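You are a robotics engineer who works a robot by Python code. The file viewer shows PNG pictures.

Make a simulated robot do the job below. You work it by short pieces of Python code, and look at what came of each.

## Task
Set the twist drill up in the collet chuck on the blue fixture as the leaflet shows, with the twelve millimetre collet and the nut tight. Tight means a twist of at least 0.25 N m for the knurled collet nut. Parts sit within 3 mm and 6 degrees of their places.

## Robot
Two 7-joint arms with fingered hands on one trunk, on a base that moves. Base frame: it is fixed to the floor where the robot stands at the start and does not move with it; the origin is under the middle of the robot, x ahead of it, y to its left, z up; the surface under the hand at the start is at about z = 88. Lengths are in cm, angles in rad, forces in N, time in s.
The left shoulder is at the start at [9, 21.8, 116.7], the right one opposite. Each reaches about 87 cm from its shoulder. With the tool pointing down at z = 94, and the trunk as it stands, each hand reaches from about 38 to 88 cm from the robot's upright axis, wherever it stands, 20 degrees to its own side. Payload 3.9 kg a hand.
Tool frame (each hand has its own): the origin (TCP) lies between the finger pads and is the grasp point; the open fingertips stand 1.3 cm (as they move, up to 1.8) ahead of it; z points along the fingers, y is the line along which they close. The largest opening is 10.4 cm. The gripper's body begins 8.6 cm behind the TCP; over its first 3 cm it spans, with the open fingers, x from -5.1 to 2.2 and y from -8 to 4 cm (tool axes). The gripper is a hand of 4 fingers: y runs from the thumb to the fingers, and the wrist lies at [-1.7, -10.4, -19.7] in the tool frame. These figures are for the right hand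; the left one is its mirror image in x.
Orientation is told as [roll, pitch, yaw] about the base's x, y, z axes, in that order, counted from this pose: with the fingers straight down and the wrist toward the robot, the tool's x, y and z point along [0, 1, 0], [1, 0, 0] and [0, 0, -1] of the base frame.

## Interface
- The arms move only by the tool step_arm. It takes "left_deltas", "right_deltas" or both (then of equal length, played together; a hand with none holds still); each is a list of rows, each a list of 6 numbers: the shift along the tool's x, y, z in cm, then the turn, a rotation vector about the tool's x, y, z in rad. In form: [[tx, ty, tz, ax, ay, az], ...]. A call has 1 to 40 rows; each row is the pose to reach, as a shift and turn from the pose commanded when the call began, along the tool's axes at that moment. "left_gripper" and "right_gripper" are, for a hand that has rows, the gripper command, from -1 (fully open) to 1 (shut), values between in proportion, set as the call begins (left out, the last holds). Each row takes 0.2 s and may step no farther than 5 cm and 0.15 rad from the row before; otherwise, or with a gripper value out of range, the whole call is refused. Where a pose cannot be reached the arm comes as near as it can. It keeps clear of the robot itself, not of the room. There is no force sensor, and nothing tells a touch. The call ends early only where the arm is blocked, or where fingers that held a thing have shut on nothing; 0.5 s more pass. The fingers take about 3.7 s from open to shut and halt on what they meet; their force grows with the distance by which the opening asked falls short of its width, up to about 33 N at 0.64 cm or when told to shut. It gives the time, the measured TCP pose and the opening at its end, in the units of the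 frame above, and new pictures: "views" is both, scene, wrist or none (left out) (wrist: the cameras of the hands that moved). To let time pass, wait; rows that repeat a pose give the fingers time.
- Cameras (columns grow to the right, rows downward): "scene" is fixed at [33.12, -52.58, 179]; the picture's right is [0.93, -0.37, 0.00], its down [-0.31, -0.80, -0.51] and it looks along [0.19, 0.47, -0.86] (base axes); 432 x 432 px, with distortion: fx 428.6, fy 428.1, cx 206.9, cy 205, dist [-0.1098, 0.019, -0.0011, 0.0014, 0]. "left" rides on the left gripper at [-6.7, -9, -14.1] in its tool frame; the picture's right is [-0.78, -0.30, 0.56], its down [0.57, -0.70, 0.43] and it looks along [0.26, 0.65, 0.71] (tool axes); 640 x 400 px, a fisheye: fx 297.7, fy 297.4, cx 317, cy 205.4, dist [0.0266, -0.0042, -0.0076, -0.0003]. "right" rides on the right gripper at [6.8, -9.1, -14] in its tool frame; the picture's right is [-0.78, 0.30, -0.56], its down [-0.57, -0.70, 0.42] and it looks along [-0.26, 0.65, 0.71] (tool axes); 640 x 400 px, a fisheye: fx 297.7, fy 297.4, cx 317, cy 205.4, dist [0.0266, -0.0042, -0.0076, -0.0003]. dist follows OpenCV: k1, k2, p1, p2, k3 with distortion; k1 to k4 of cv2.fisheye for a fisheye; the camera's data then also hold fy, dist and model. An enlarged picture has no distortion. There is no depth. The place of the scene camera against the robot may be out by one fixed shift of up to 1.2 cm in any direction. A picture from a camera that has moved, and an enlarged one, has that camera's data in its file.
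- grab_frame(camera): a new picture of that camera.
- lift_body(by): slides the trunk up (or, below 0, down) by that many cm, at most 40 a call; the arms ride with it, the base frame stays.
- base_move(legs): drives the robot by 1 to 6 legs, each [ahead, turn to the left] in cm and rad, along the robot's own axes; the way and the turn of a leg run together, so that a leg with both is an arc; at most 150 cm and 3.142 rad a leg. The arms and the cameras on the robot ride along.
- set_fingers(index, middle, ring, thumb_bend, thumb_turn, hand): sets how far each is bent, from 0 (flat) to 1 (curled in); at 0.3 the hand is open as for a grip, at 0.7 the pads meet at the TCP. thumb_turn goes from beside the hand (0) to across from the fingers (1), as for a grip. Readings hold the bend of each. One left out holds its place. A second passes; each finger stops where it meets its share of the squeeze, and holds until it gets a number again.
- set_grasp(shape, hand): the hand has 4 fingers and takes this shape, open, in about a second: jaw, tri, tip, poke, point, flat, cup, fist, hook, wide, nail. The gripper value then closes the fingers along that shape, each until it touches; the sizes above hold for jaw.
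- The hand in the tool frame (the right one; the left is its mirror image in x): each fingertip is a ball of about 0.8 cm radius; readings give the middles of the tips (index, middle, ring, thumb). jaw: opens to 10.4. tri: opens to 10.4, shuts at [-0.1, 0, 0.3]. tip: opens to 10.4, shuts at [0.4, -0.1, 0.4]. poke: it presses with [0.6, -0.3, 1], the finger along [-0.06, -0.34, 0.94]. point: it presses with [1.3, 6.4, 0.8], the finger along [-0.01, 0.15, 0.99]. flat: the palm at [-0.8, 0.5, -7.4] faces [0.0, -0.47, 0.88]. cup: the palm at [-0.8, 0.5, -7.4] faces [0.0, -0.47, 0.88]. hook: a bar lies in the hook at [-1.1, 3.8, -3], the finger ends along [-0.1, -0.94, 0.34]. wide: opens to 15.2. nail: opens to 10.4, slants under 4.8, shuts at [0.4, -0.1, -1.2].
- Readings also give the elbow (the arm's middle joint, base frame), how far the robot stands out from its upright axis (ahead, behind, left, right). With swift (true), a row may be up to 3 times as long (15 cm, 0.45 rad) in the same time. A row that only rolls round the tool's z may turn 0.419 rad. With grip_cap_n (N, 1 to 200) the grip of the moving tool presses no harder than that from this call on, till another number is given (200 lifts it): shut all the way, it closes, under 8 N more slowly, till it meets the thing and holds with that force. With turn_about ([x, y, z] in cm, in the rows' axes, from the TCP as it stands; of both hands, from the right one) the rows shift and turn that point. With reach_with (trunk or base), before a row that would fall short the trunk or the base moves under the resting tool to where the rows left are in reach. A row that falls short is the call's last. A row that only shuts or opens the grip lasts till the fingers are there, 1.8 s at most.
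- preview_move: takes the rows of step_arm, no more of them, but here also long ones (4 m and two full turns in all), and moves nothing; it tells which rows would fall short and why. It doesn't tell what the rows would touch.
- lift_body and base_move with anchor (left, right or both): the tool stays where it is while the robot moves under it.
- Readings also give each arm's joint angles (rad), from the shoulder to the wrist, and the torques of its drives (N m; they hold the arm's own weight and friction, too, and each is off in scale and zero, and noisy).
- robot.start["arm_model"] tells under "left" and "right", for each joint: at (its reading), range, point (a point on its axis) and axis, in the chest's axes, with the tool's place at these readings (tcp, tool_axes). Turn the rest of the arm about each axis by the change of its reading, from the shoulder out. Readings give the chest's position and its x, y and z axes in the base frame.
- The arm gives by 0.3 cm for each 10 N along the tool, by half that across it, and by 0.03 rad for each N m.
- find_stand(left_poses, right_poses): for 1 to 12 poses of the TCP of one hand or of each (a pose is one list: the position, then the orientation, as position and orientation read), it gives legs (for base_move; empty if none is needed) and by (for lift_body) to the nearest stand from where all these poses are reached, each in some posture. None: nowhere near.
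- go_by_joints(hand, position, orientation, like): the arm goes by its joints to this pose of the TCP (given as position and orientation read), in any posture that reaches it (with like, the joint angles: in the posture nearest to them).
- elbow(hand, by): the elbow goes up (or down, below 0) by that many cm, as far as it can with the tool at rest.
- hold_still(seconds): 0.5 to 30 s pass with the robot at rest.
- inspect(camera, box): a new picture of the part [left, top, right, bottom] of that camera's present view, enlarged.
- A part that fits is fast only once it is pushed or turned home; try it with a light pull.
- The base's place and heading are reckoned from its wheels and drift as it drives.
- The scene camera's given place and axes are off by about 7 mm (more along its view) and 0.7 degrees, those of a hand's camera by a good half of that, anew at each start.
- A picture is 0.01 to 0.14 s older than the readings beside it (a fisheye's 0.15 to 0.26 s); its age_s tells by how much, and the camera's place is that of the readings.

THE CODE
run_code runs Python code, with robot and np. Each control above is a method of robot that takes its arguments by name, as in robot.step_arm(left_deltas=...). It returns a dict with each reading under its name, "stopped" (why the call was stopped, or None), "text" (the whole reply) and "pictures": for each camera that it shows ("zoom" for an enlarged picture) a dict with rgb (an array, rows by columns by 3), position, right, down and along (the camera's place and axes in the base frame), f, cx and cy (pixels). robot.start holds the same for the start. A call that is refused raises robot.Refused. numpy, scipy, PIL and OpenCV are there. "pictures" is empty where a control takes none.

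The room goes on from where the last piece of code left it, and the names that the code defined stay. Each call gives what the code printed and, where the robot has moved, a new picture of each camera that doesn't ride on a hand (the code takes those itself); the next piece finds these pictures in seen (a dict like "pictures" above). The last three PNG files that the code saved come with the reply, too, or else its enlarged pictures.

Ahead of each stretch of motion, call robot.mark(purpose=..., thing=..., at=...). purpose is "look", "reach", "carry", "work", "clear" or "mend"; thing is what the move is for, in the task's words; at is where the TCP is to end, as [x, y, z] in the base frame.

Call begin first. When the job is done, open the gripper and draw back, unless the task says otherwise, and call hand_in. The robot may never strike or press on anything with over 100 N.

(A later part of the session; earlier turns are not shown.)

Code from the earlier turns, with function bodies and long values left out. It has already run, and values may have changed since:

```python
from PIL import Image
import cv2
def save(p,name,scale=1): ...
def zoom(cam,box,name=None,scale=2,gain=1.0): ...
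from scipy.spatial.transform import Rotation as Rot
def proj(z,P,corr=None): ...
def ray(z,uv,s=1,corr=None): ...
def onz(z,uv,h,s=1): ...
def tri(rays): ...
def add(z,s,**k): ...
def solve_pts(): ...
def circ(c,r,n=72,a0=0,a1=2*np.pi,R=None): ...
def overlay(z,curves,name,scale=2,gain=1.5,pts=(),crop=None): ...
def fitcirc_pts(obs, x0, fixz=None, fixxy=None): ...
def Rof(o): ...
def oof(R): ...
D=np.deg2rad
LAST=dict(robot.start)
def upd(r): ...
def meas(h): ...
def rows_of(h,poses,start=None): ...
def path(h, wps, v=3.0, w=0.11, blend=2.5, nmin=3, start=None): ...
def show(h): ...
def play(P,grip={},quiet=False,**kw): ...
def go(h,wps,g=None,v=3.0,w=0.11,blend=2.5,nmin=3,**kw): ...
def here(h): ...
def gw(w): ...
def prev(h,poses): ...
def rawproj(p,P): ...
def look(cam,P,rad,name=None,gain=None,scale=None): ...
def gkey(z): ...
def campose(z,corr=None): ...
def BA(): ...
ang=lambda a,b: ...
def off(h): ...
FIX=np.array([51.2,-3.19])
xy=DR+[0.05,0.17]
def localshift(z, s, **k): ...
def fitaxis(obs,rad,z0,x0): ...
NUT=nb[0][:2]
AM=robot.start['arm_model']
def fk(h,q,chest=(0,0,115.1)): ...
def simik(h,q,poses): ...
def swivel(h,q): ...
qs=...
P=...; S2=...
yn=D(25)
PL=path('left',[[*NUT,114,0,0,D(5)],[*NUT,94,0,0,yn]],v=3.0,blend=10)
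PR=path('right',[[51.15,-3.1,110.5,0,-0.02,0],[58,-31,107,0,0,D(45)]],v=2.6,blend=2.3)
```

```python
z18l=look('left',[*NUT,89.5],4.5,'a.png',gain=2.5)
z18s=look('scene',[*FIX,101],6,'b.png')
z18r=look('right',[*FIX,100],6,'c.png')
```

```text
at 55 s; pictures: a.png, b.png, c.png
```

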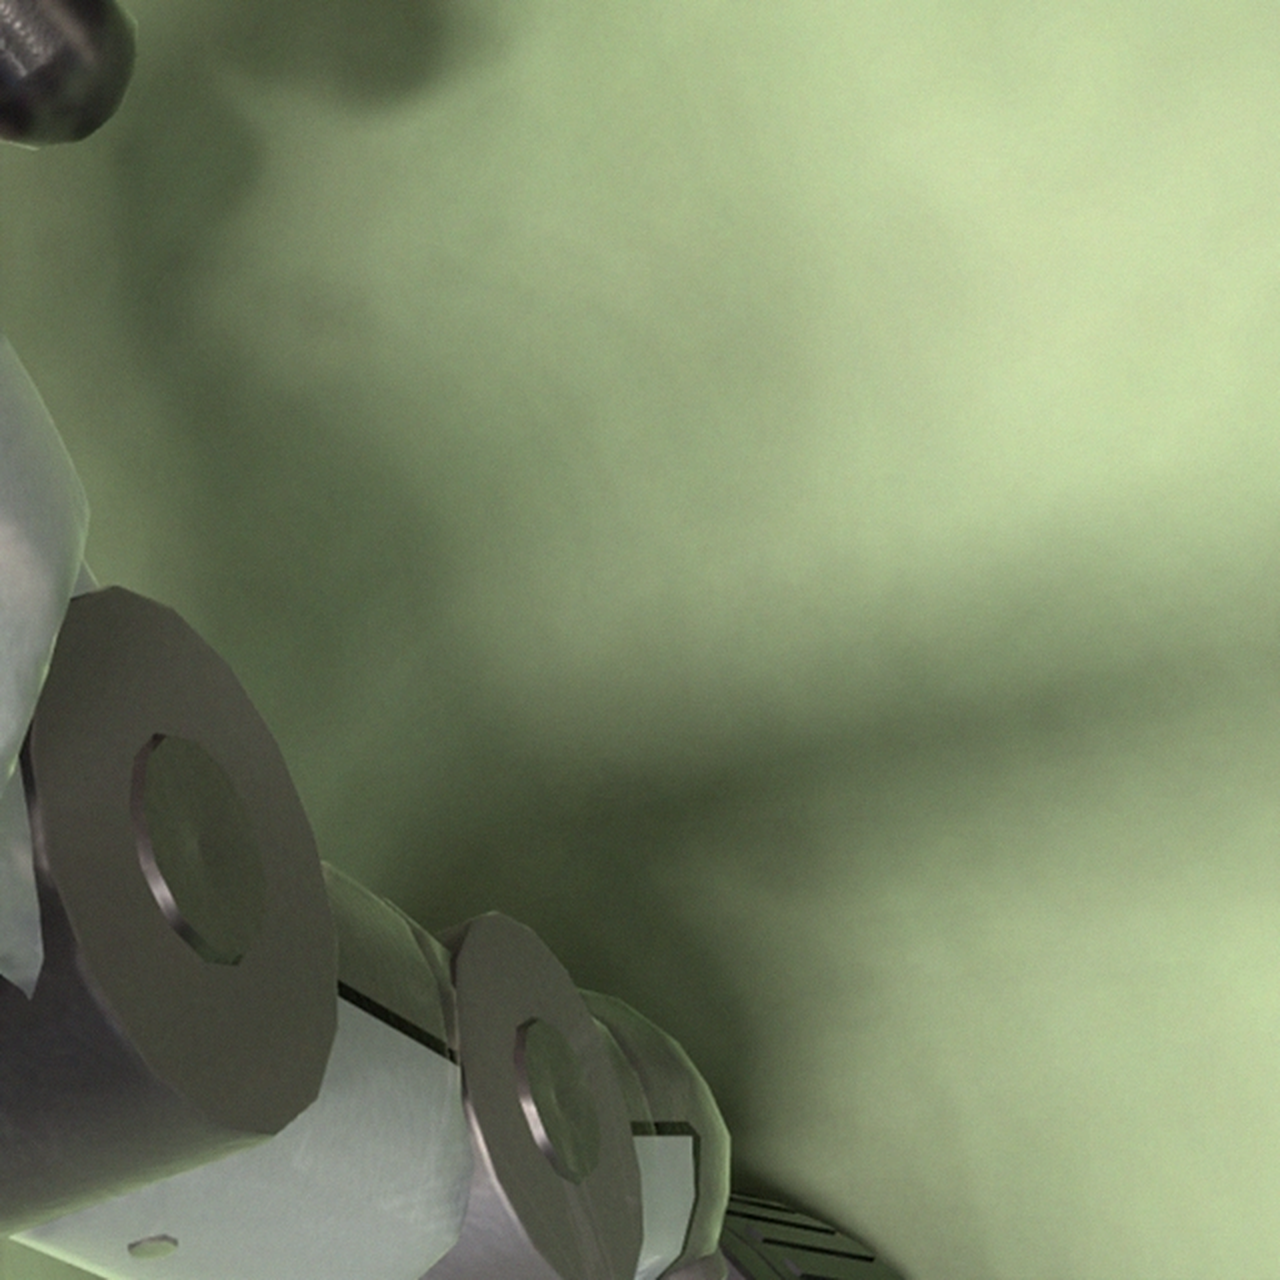

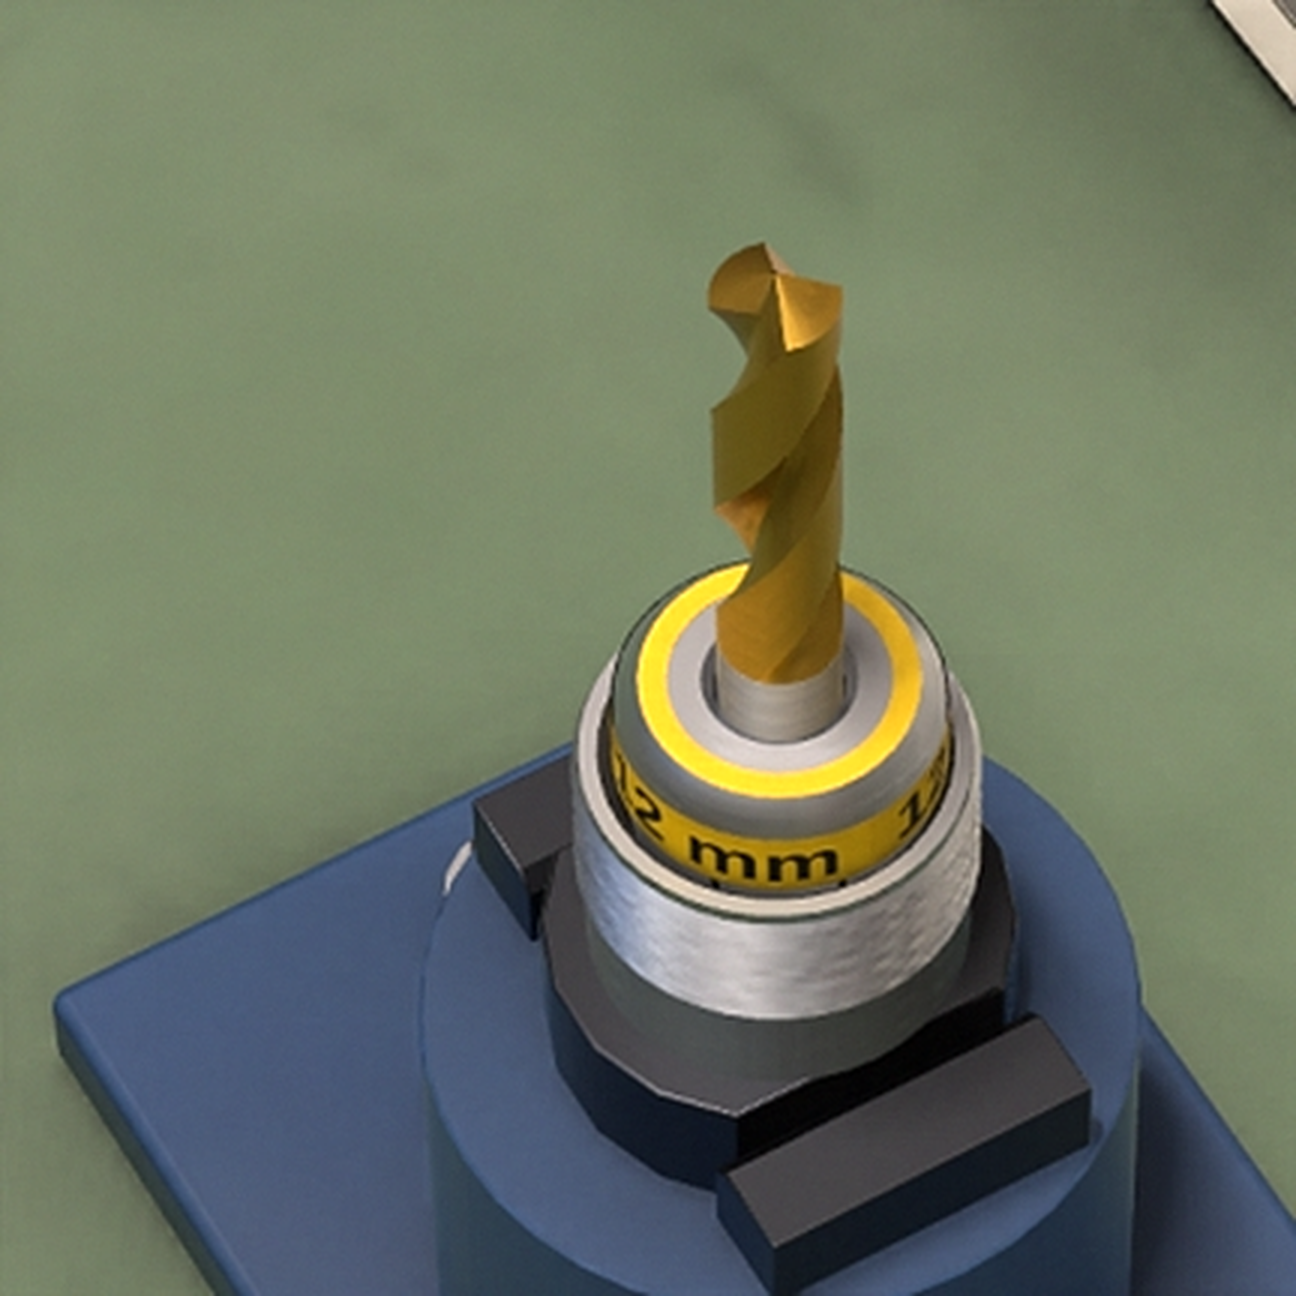

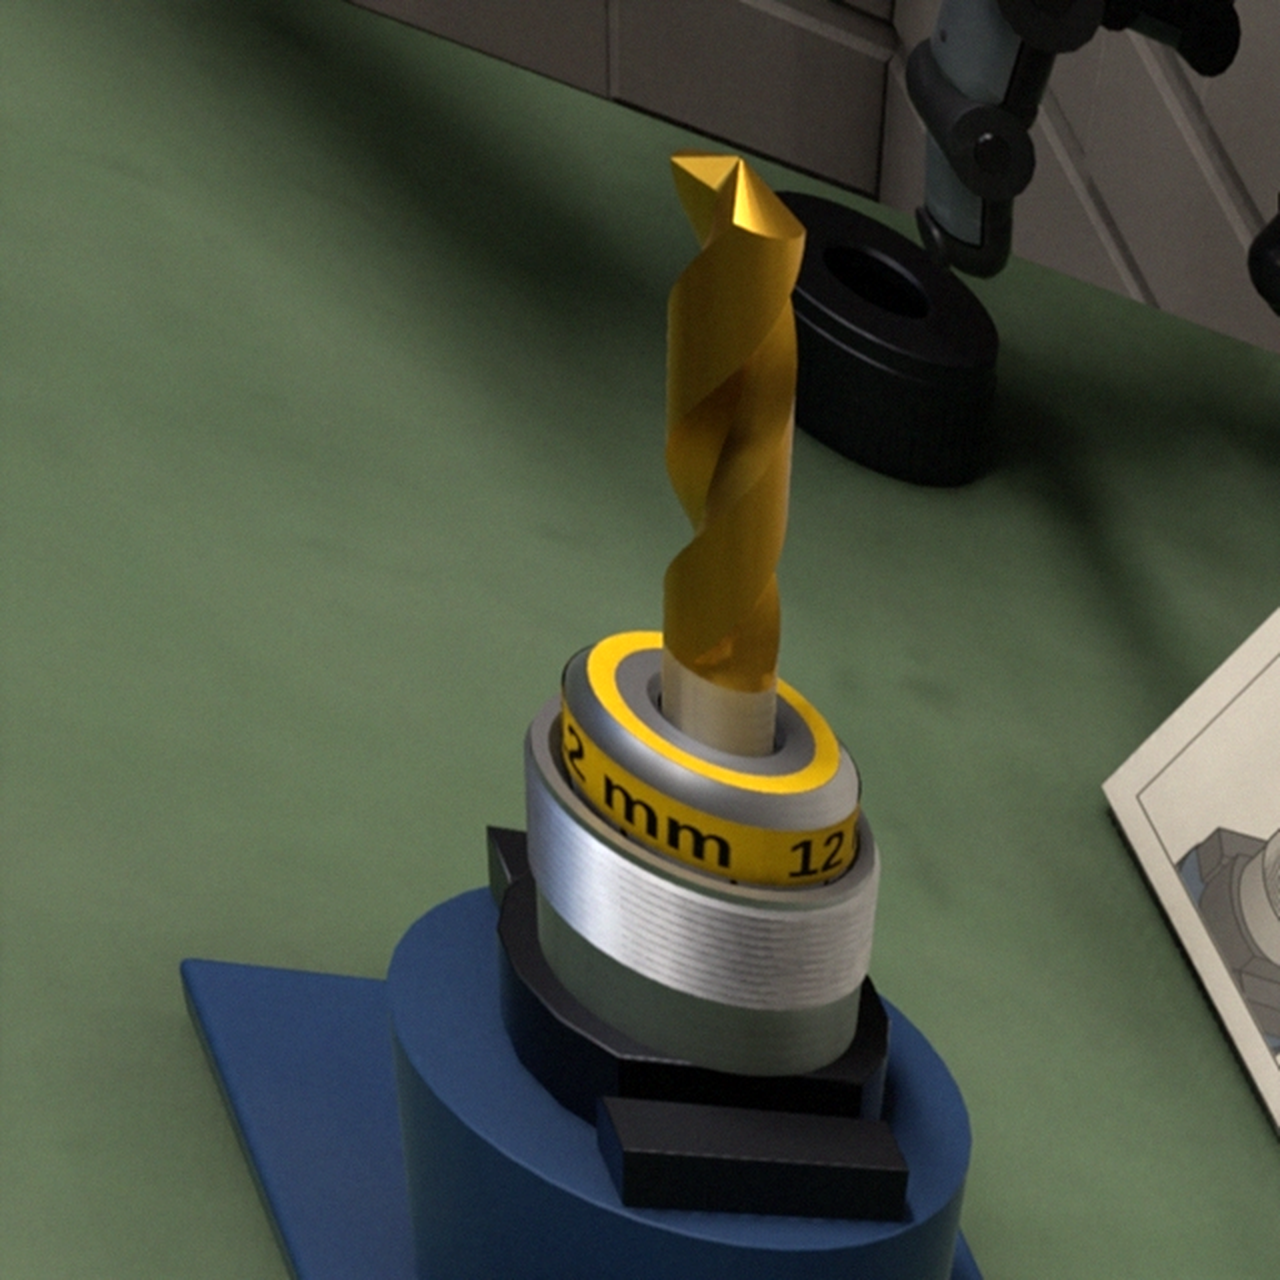

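```python
z19s=zoom('scene',[165,65,237,137],'a.png',scale=3,gain=2.0); z19s['cam']='scene'
z19l=look('left',[59.3,26,89.5],5,'b.png',gain=2.5)
z19r=look('right',[60,26,90],6,'c.png',gain=3.5)
```

```text
at 55 s; pictures: a.png, b.png, c.png
```

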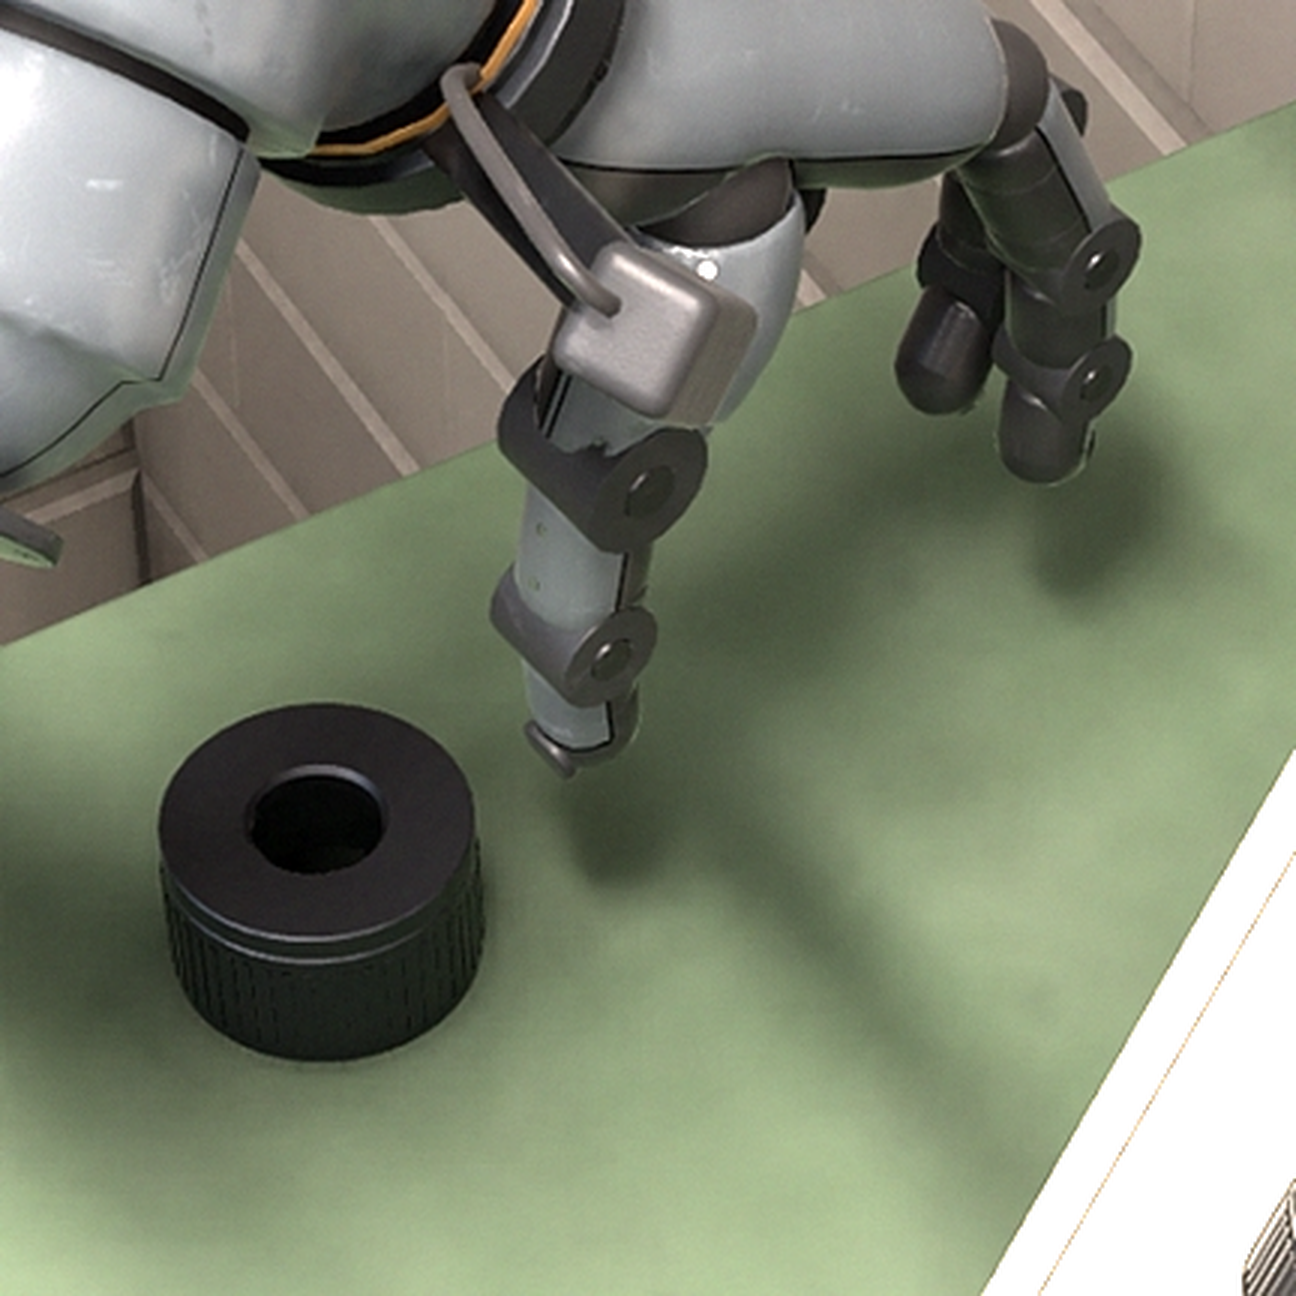

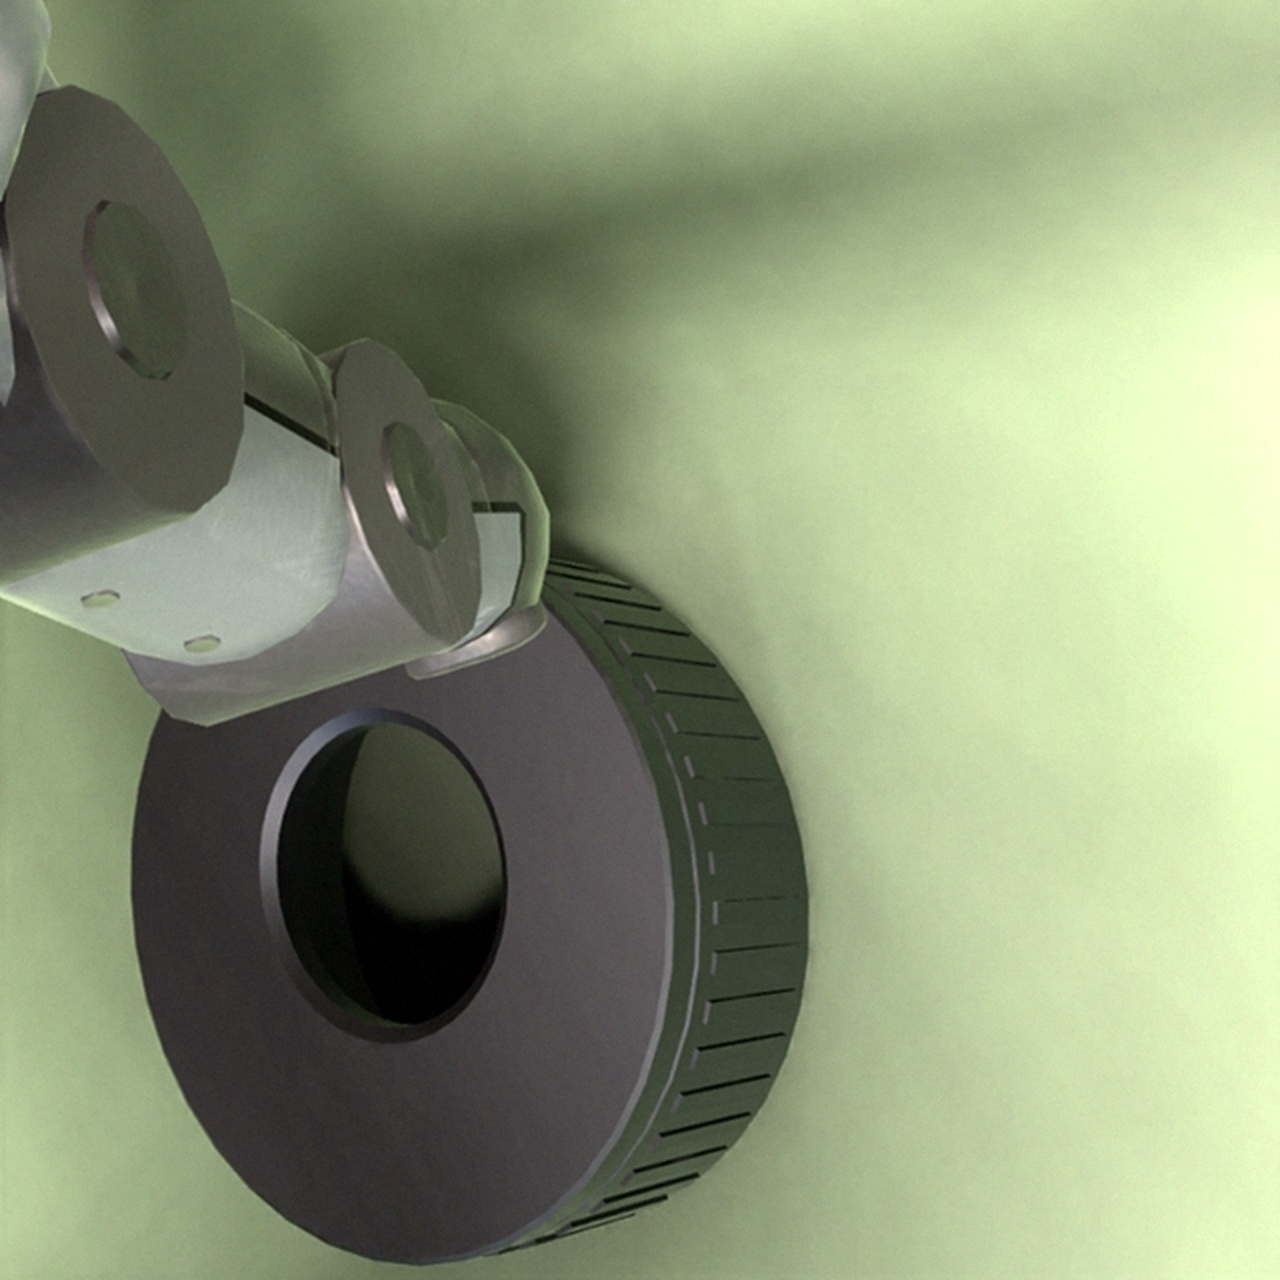

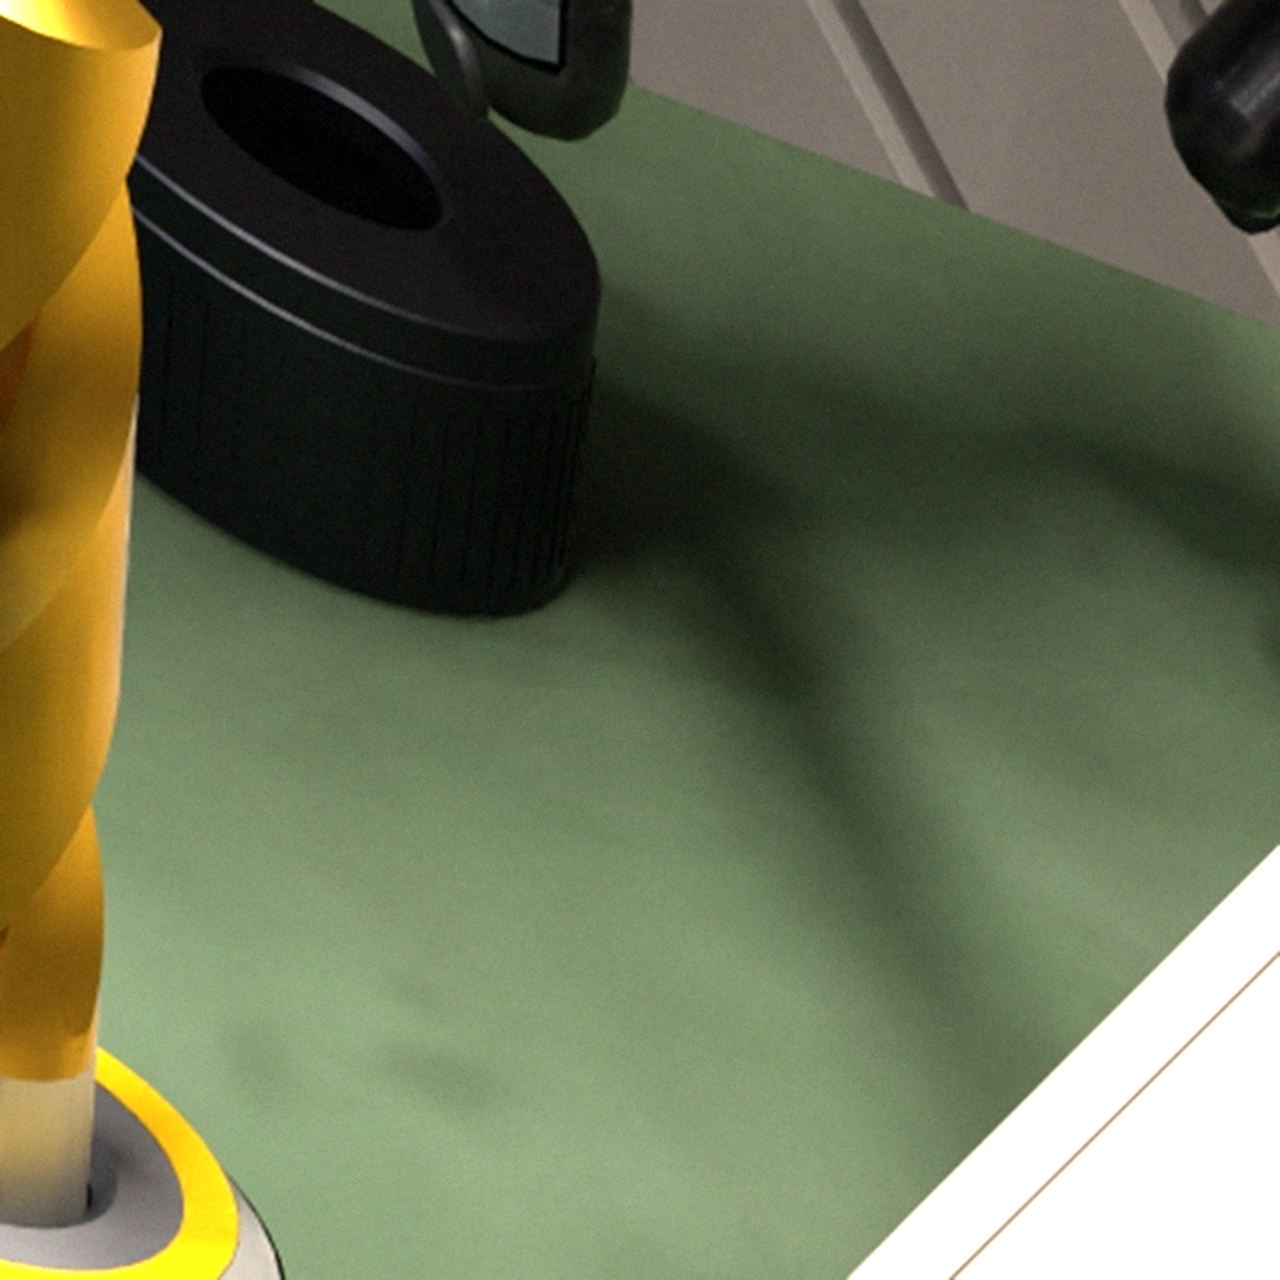

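```python
ns=(z19s,3,[(159,822),(318,702),(475,818),(318,937),(205,740),(430,735),(205,903),(430,900)])
nl=(z19l,2,[(131,880),(150,1020),(220,1155),(320,1240),(420,1264),(540,1217),(620,1110),(665,930),(650,770),(600,660),(545,605),(160,712)])
nr=(z19r,2,[(140,155),(300,272),(500,340),(598,285),(540,175),(400,55)])
print(fitcirc_pts([ns,nl],[59,27,90.5,2.4]))
print(fitcirc_pts([ns,nl,nr],[59,27,90.5,2.4]))
for h in (90.2,90.4,90.6,90.8): print(fitcirc_pts([ns],[59,27,90.5,2.4],fixz=h),fitcirc_pts([nl],[59,27,90.5,2.4],fixz=h))
nbs=(z19s,3,[(175,980),(225,1032),(325,1060),(425,1030),(478,965)]); nbl=(z19l,2,[(808,900),(780,760),(715,655),(630,585),(790,1040),(735,1150),(665,1205)])
print('bottom',fitcirc_pts([nbs,nbl],[59,27,87.7,2.5]))
print('hole',fitcirc_pts([(z19l,2,[(277,865),(385,722),(507,880),(410,1024)])],[59,27,90.5,1],fixz=90.4))
print('drill tip',tri([ray(z18s,(775,272),3),ray(z18r,(739,158),2)]), onz(z18r,(739,158),106.3,2))
```

```text
(array([56.915, 28.723, 88.002,  2.827]), np.float64(0.4307001638489555))
(array([57.131, 27.28 , 90.467,  2.531]), np.float64(0.6070142815668794))
(array([55.792, 27.501, 90.2  ,  2.49 ]), np.float64(0.012162380436954941)) (array([57.094, 27.434, 90.2  ,  2.542]), np.float64(0.02836170734098658))
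(array([55.739, 27.321, 90.4  ,  2.484]), np.float64(0.012134935473080312)) (array([57.107, 27.319, 90.4  ,  2.514]), np.float64(0.02803574147182896))
(array([55.686, 27.14 , 90.6  ,  2.479]), np.float64(0.01210753162142146)) (array([57.12 , 27.204, 90.6  ,  2.486]), np.float64(0.02770955740006392))
(array([55.633, 26.96 , 90.8  ,  2.473]), np.float64(0.012079446545424994)) (array([57.132, 27.089, 90.8  ,  2.458]), np.float64(0.02738442526465256))
bottom (array([56.733, 28.617, 86.763,  3.389]), np.float64(0.34337606658378905))
hole (array([57.122, 27.235, 90.4  ,  1.061]), np.float64(0.013985815054240744))
drill tip (array([ 51.177,  -3.302, 106.512]), [np.float64(0.001452702814819313), np.float64(0.0014527028148212176)]) [ 51.236  -2.868 106.3  ]
at 55 s; pictures: none, as the robot has not moved
```

```python
upd(robot.hold_still(seconds=0.5))
z20s=zoom('scene',[155,75,227,147],'a.png',scale=3,gain=2.0); z20s['cam']='scene'
z20l=look('left',[55.5,27.3,89.5],5,'b.png',gain=2.5)
```

```text
at 55 s; pictures: scene, a.png, b.png
```

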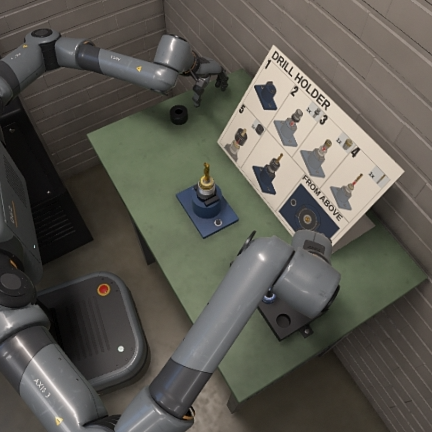

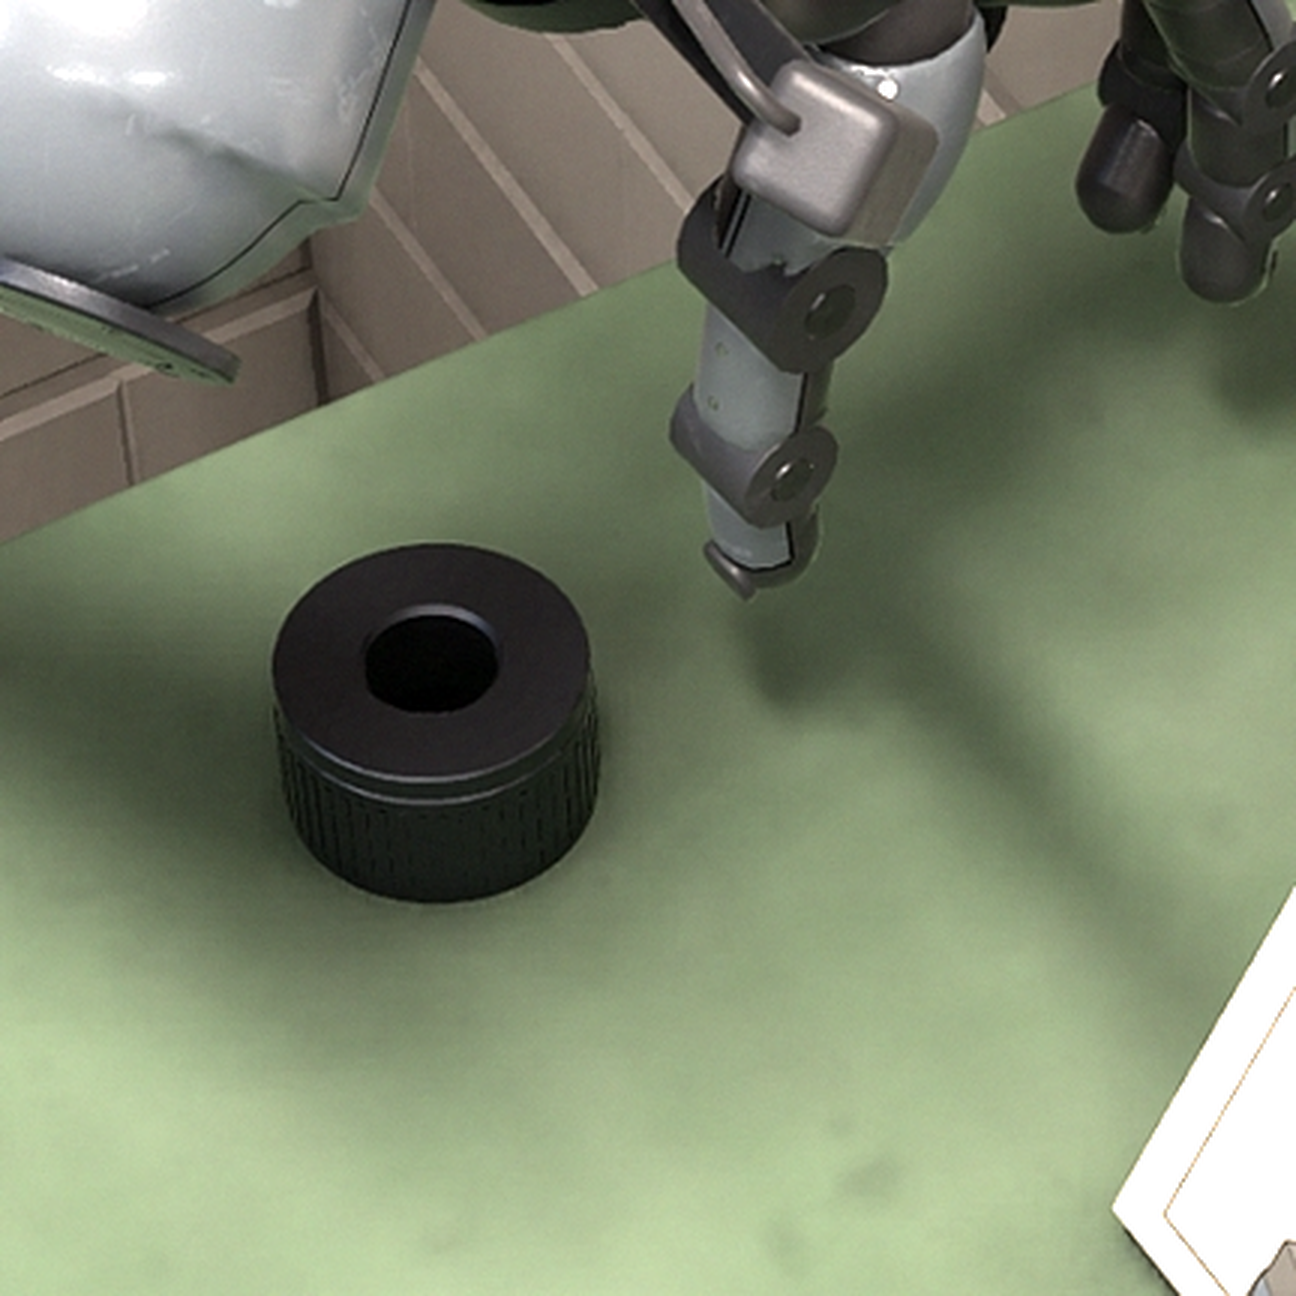

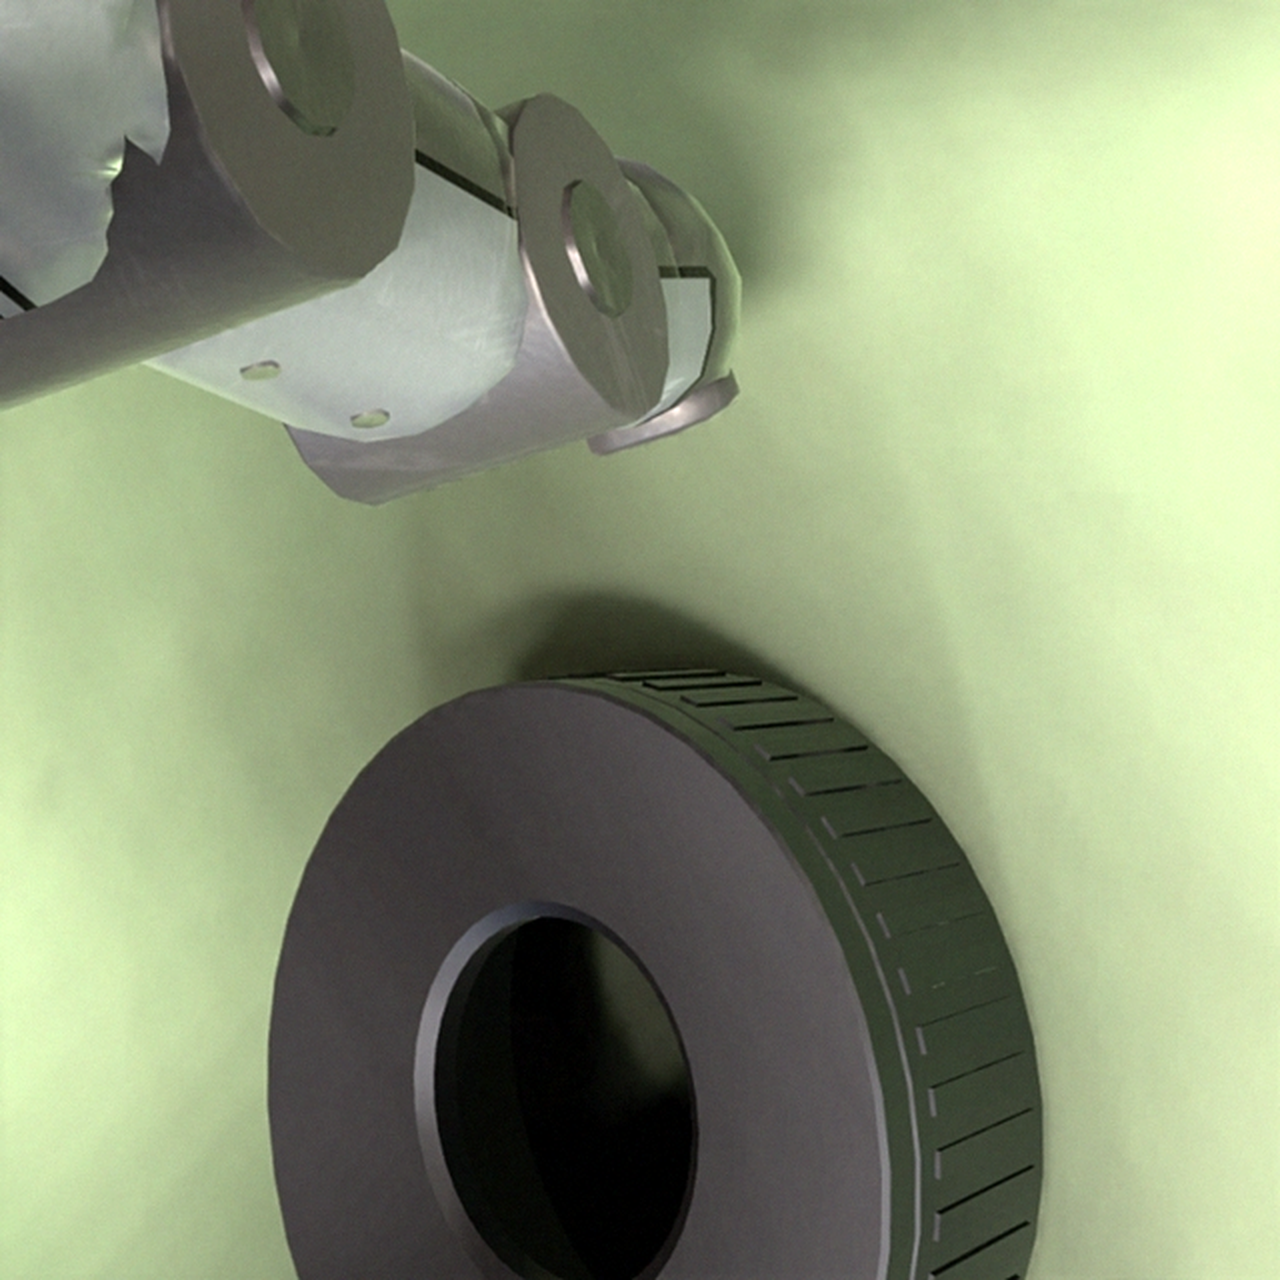

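```python
ns=(z20s,3,[(272,665),(432,543),(591,658),(432,779),(319,582),(543,576),(320,746),(545,741)])
nl=(z20l,2,[(267,1090),(285,930),(345,795),(440,708),(540,685),(640,718),(750,820),(830,960),(875,1120),(881,1230),(283,1250)])
print(fitcirc_pts([ns,nl],[55,27,90.5,2.4]))
for h in (90.4,90.6,90.8): print(fitcirc_pts([ns],[55,27,90.5,2.4],fixz=h),fitcirc_pts([nl],[55,27,90.5,2.4],fixz=h))
c=fitcirc_pts([nl],[55,27,90.5,2.4],fixz=90.6)[0]
print(fitcirc_pts([(z20l,2,[(1042,1130),(1025,1010),(975,880),(900,775),(810,702),(1035,1240)])],[55,27,87.7,2.5],fixxy=c[:2]))
NUT=c[:2]
for y in (25,35,45):
    P=path('left',[[*NUT,94,0,0,D(y)],[*NUT,89.8,0,0,D(y)]],blend=2)
    S=simik('left',LAST['left_joint angles'],P); print(y,S[-1],np.min([q[5] for q,e in S]),min(np.linalg.norm(e[:2]-[13.7,48]) for q,e in S)); print(prev('left',P).split('\n')[0])
```

```text
(array([54.523, 27.155, 90.683,  2.44 ]), np.float64(0.08005988118847752))
(array([54.674, 27.277, 90.4  ,  2.477]), np.float64(0.019380085633785196)) (array([54.408, 27.344, 90.4  ,  2.498]), np.float64(0.0196304684231001))
(array([54.624, 27.096, 90.6  ,  2.472]), np.float64(0.019334861040980807)) (array([54.45 , 27.229, 90.6  ,  2.47 ]), np.float64(0.019409685373916838))
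(array([54.574, 26.916, 90.8  ,  2.466]), np.float64(0.019289397233478268)) (array([54.493, 27.114, 90.8  ,  2.442]), np.float64(0.01918898205567747))
(array([54.45 , 27.229, 87.788,  2.524]), np.float64(0.0067028955719751915))
25 (array([ 0.53 ,  1.289, -0.759,  2.228,  0.615, -1.43 ,  1.483]), array([ 18.78 ,  48.401, 108.719])) -1.491632907616879 5.095680876543693
every row is in reach
35 (array([ 0.575,  1.224, -0.79 ,  2.204,  0.594, -1.58 ,  1.628]), array([ 20.254,  47.448, 107.637])) -1.6172434139168281 6.577493996337348
every row is in reach
45 (array([ 0.618,  1.156, -0.813,  2.169,  0.589, -1.725,  1.766]), array([ 21.766,  46.316, 106.601])) -1.7640328119355884 8.239762122147448
every row is in reach
at 55 s; pictures: scene
```

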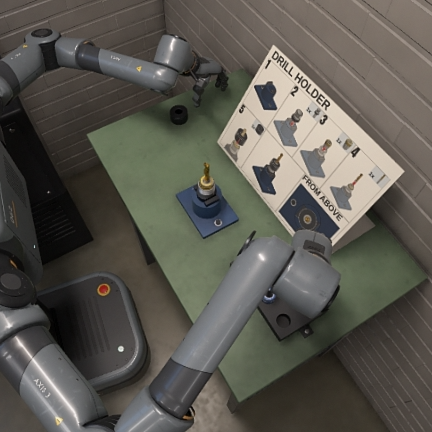

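```python
zw2=zoom('scene',[0,0,140,140],'a.png',scale=3,gain=2.5); zw2['cam']='scene'
zw3=zoom('scene',[0,20,260,280],None); zw3['cam']='scene'
overlay(zw3,[np.array([[13.7,48,z] for z in range(0,130,1)])],'b.png',scale=3,gain=2.5,pts=[[13.7,48,z] for z in range(0,130,10)])
pr=robot.grab_frame(camera='right')['pictures']['right']; Image.fromarray(np.clip(pr['rgb']*2.5,0,255).astype('uint8')).resize((1280,800)).save('c.png')
```

```text
at 55 s; pictures: a.png, b.png, c.png
```

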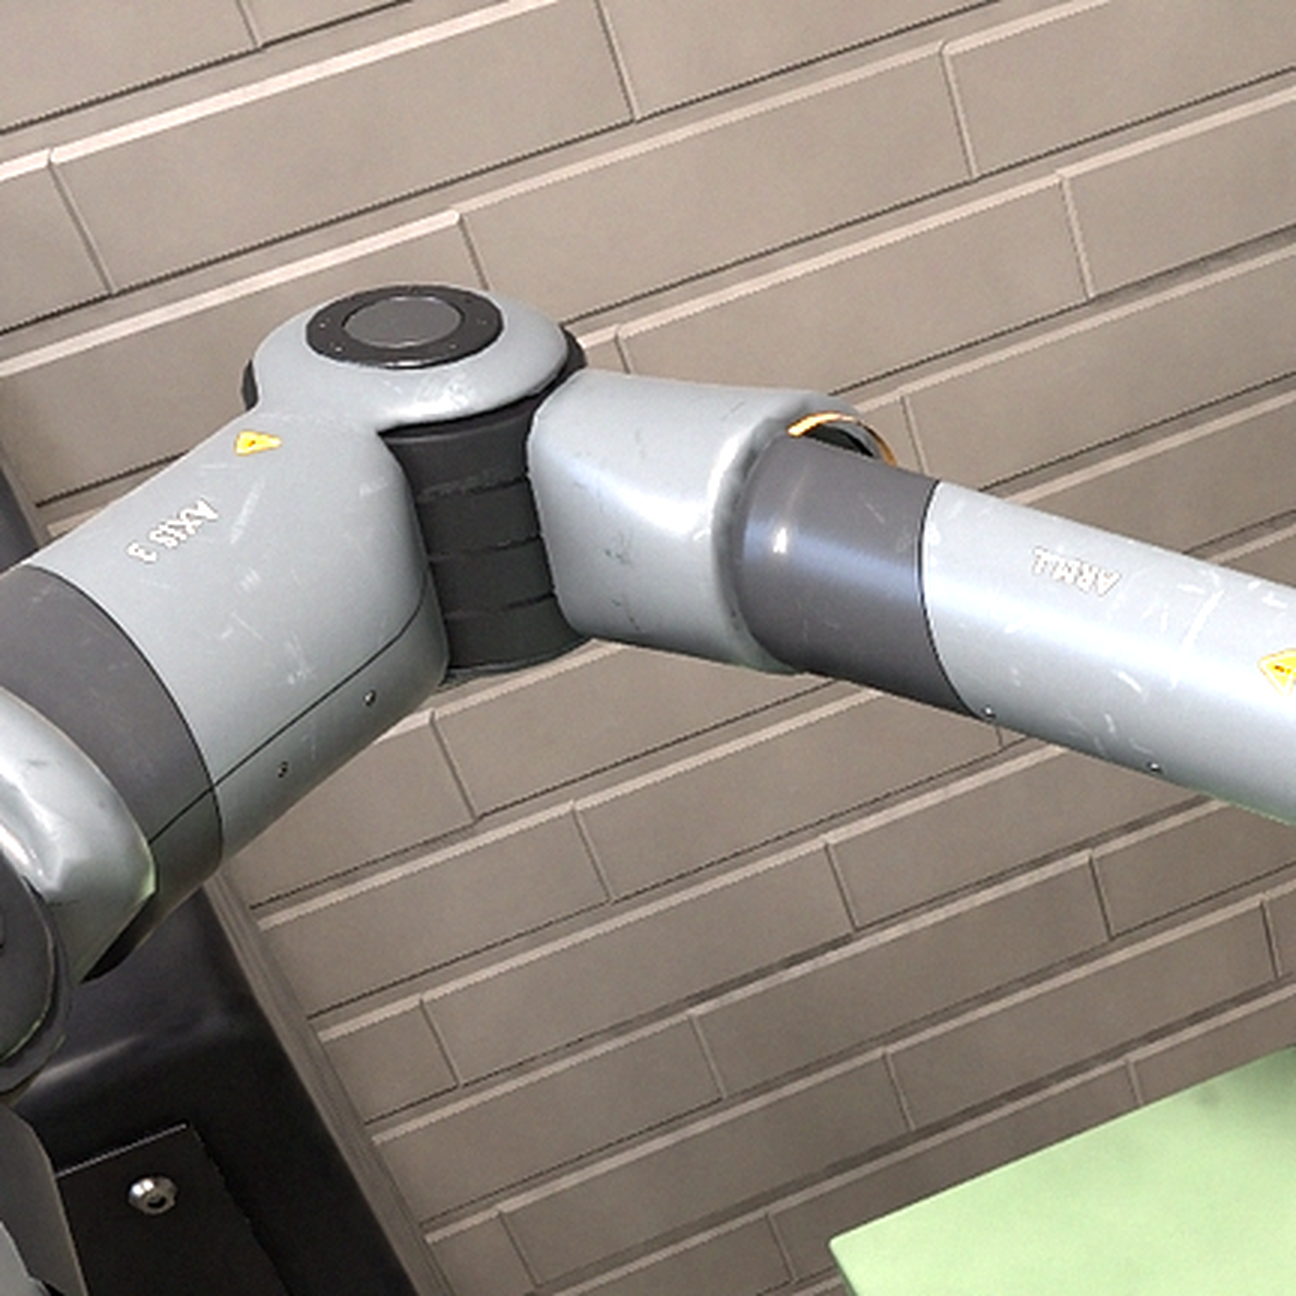

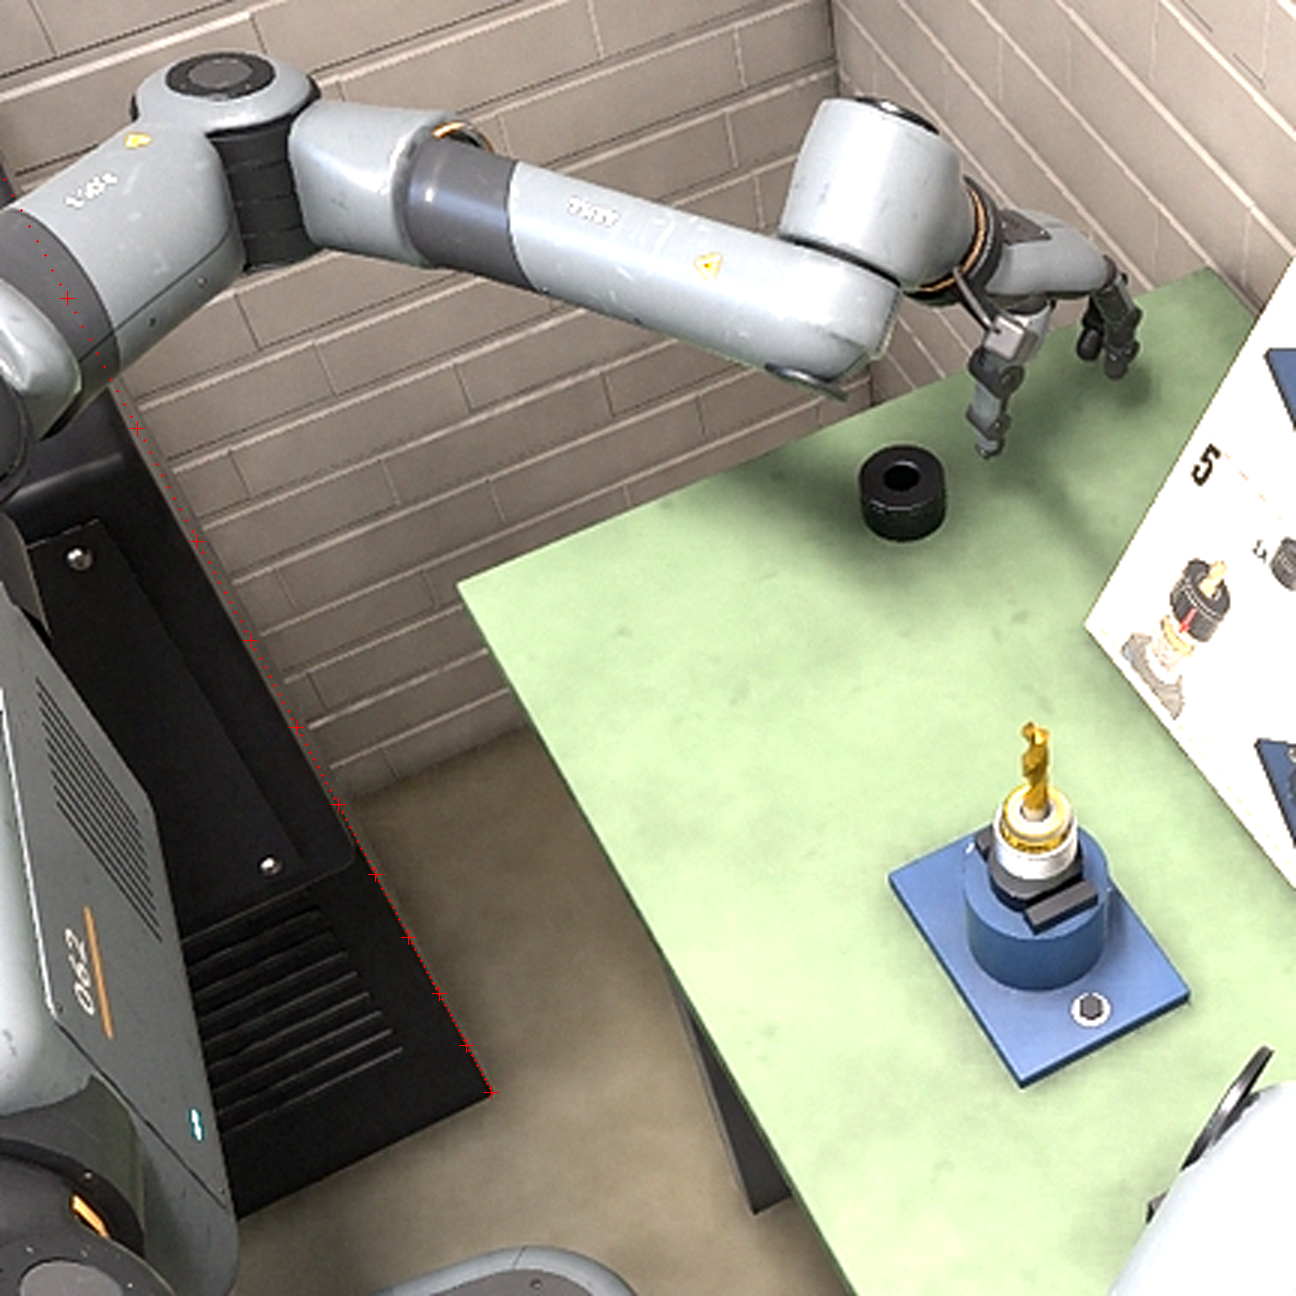

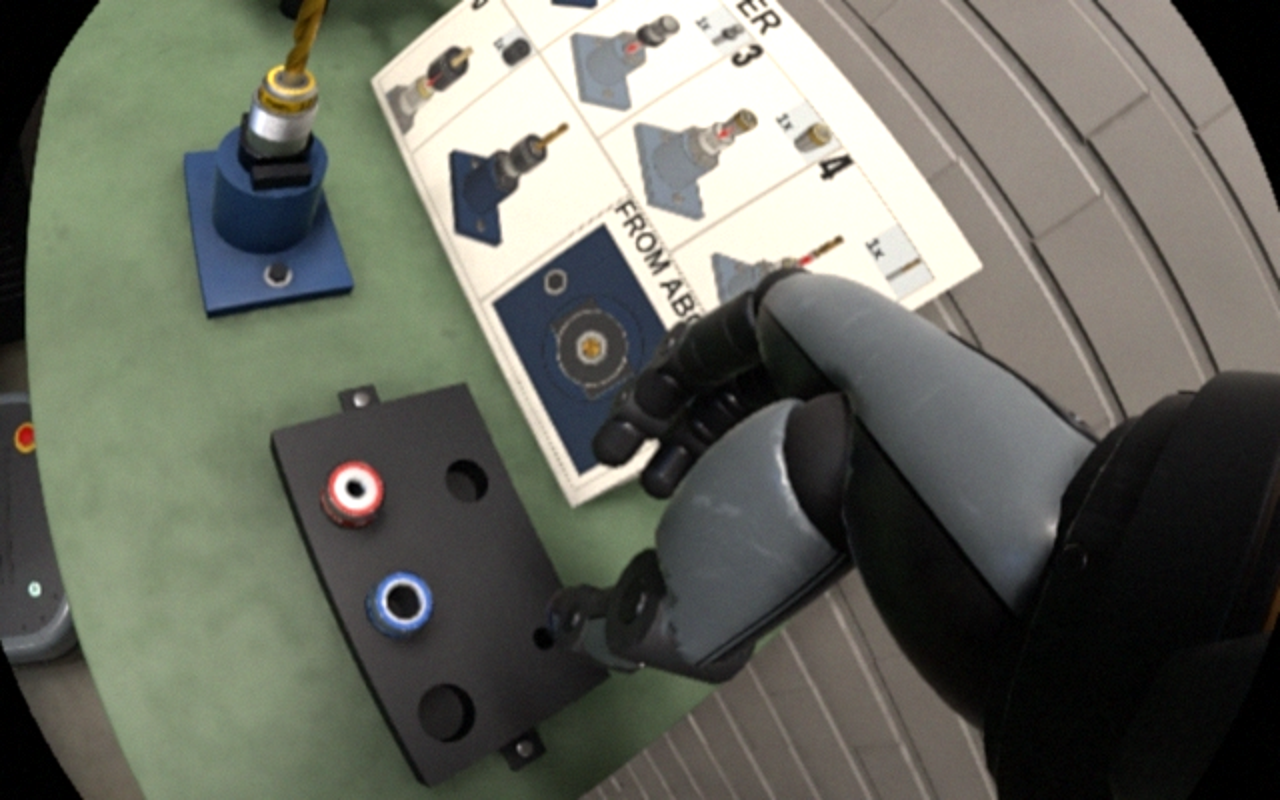

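```python
NUT=np.array([54.48,27.2]); yn=D(40)
robot.mark(purpose='reach',thing='knurled collet nut',at=[54.48,27.2,89.7])
r=go('left',[[54.52,27.15,94.2,0,0,yn],[54.52,27.15,89.92,0,0,yn]],v=2.0,blend=1.8)
z21l=look('left',[*NUT,89.5],5.5,'b.png',gain=2.5)
z21s=look('scene',[*NUT,90],8,'a.png',gain=2.0)
```

```text
left pos [54.42, 27.33, 89.79] ori [0.003, 0.003, 0.699] cmd [54.52 27.15 89.92] [0.    0.    0.698] w 7.47 t 57.6
  tips [[-1.07, 4.43, 0.31], [1.09, 4.65, 0.34], [2.99, -0.75, -5.28], [0.05, -4.65, 0.33]] bend [0.41, 0.41, 0.95, 0.42, 0.99]
  q [0.593, 1.189, -0.796, 2.189, 0.592, -1.658, 1.693] tau [14.87, 4.59, 8.11, 0.1, -1.14, 0.09, 0.02] elbow [20.94, 46.98, 106.95] chest [0.01, 0.04, 115.0]
at 58 s; pictures: scene, b.png, a.png
```

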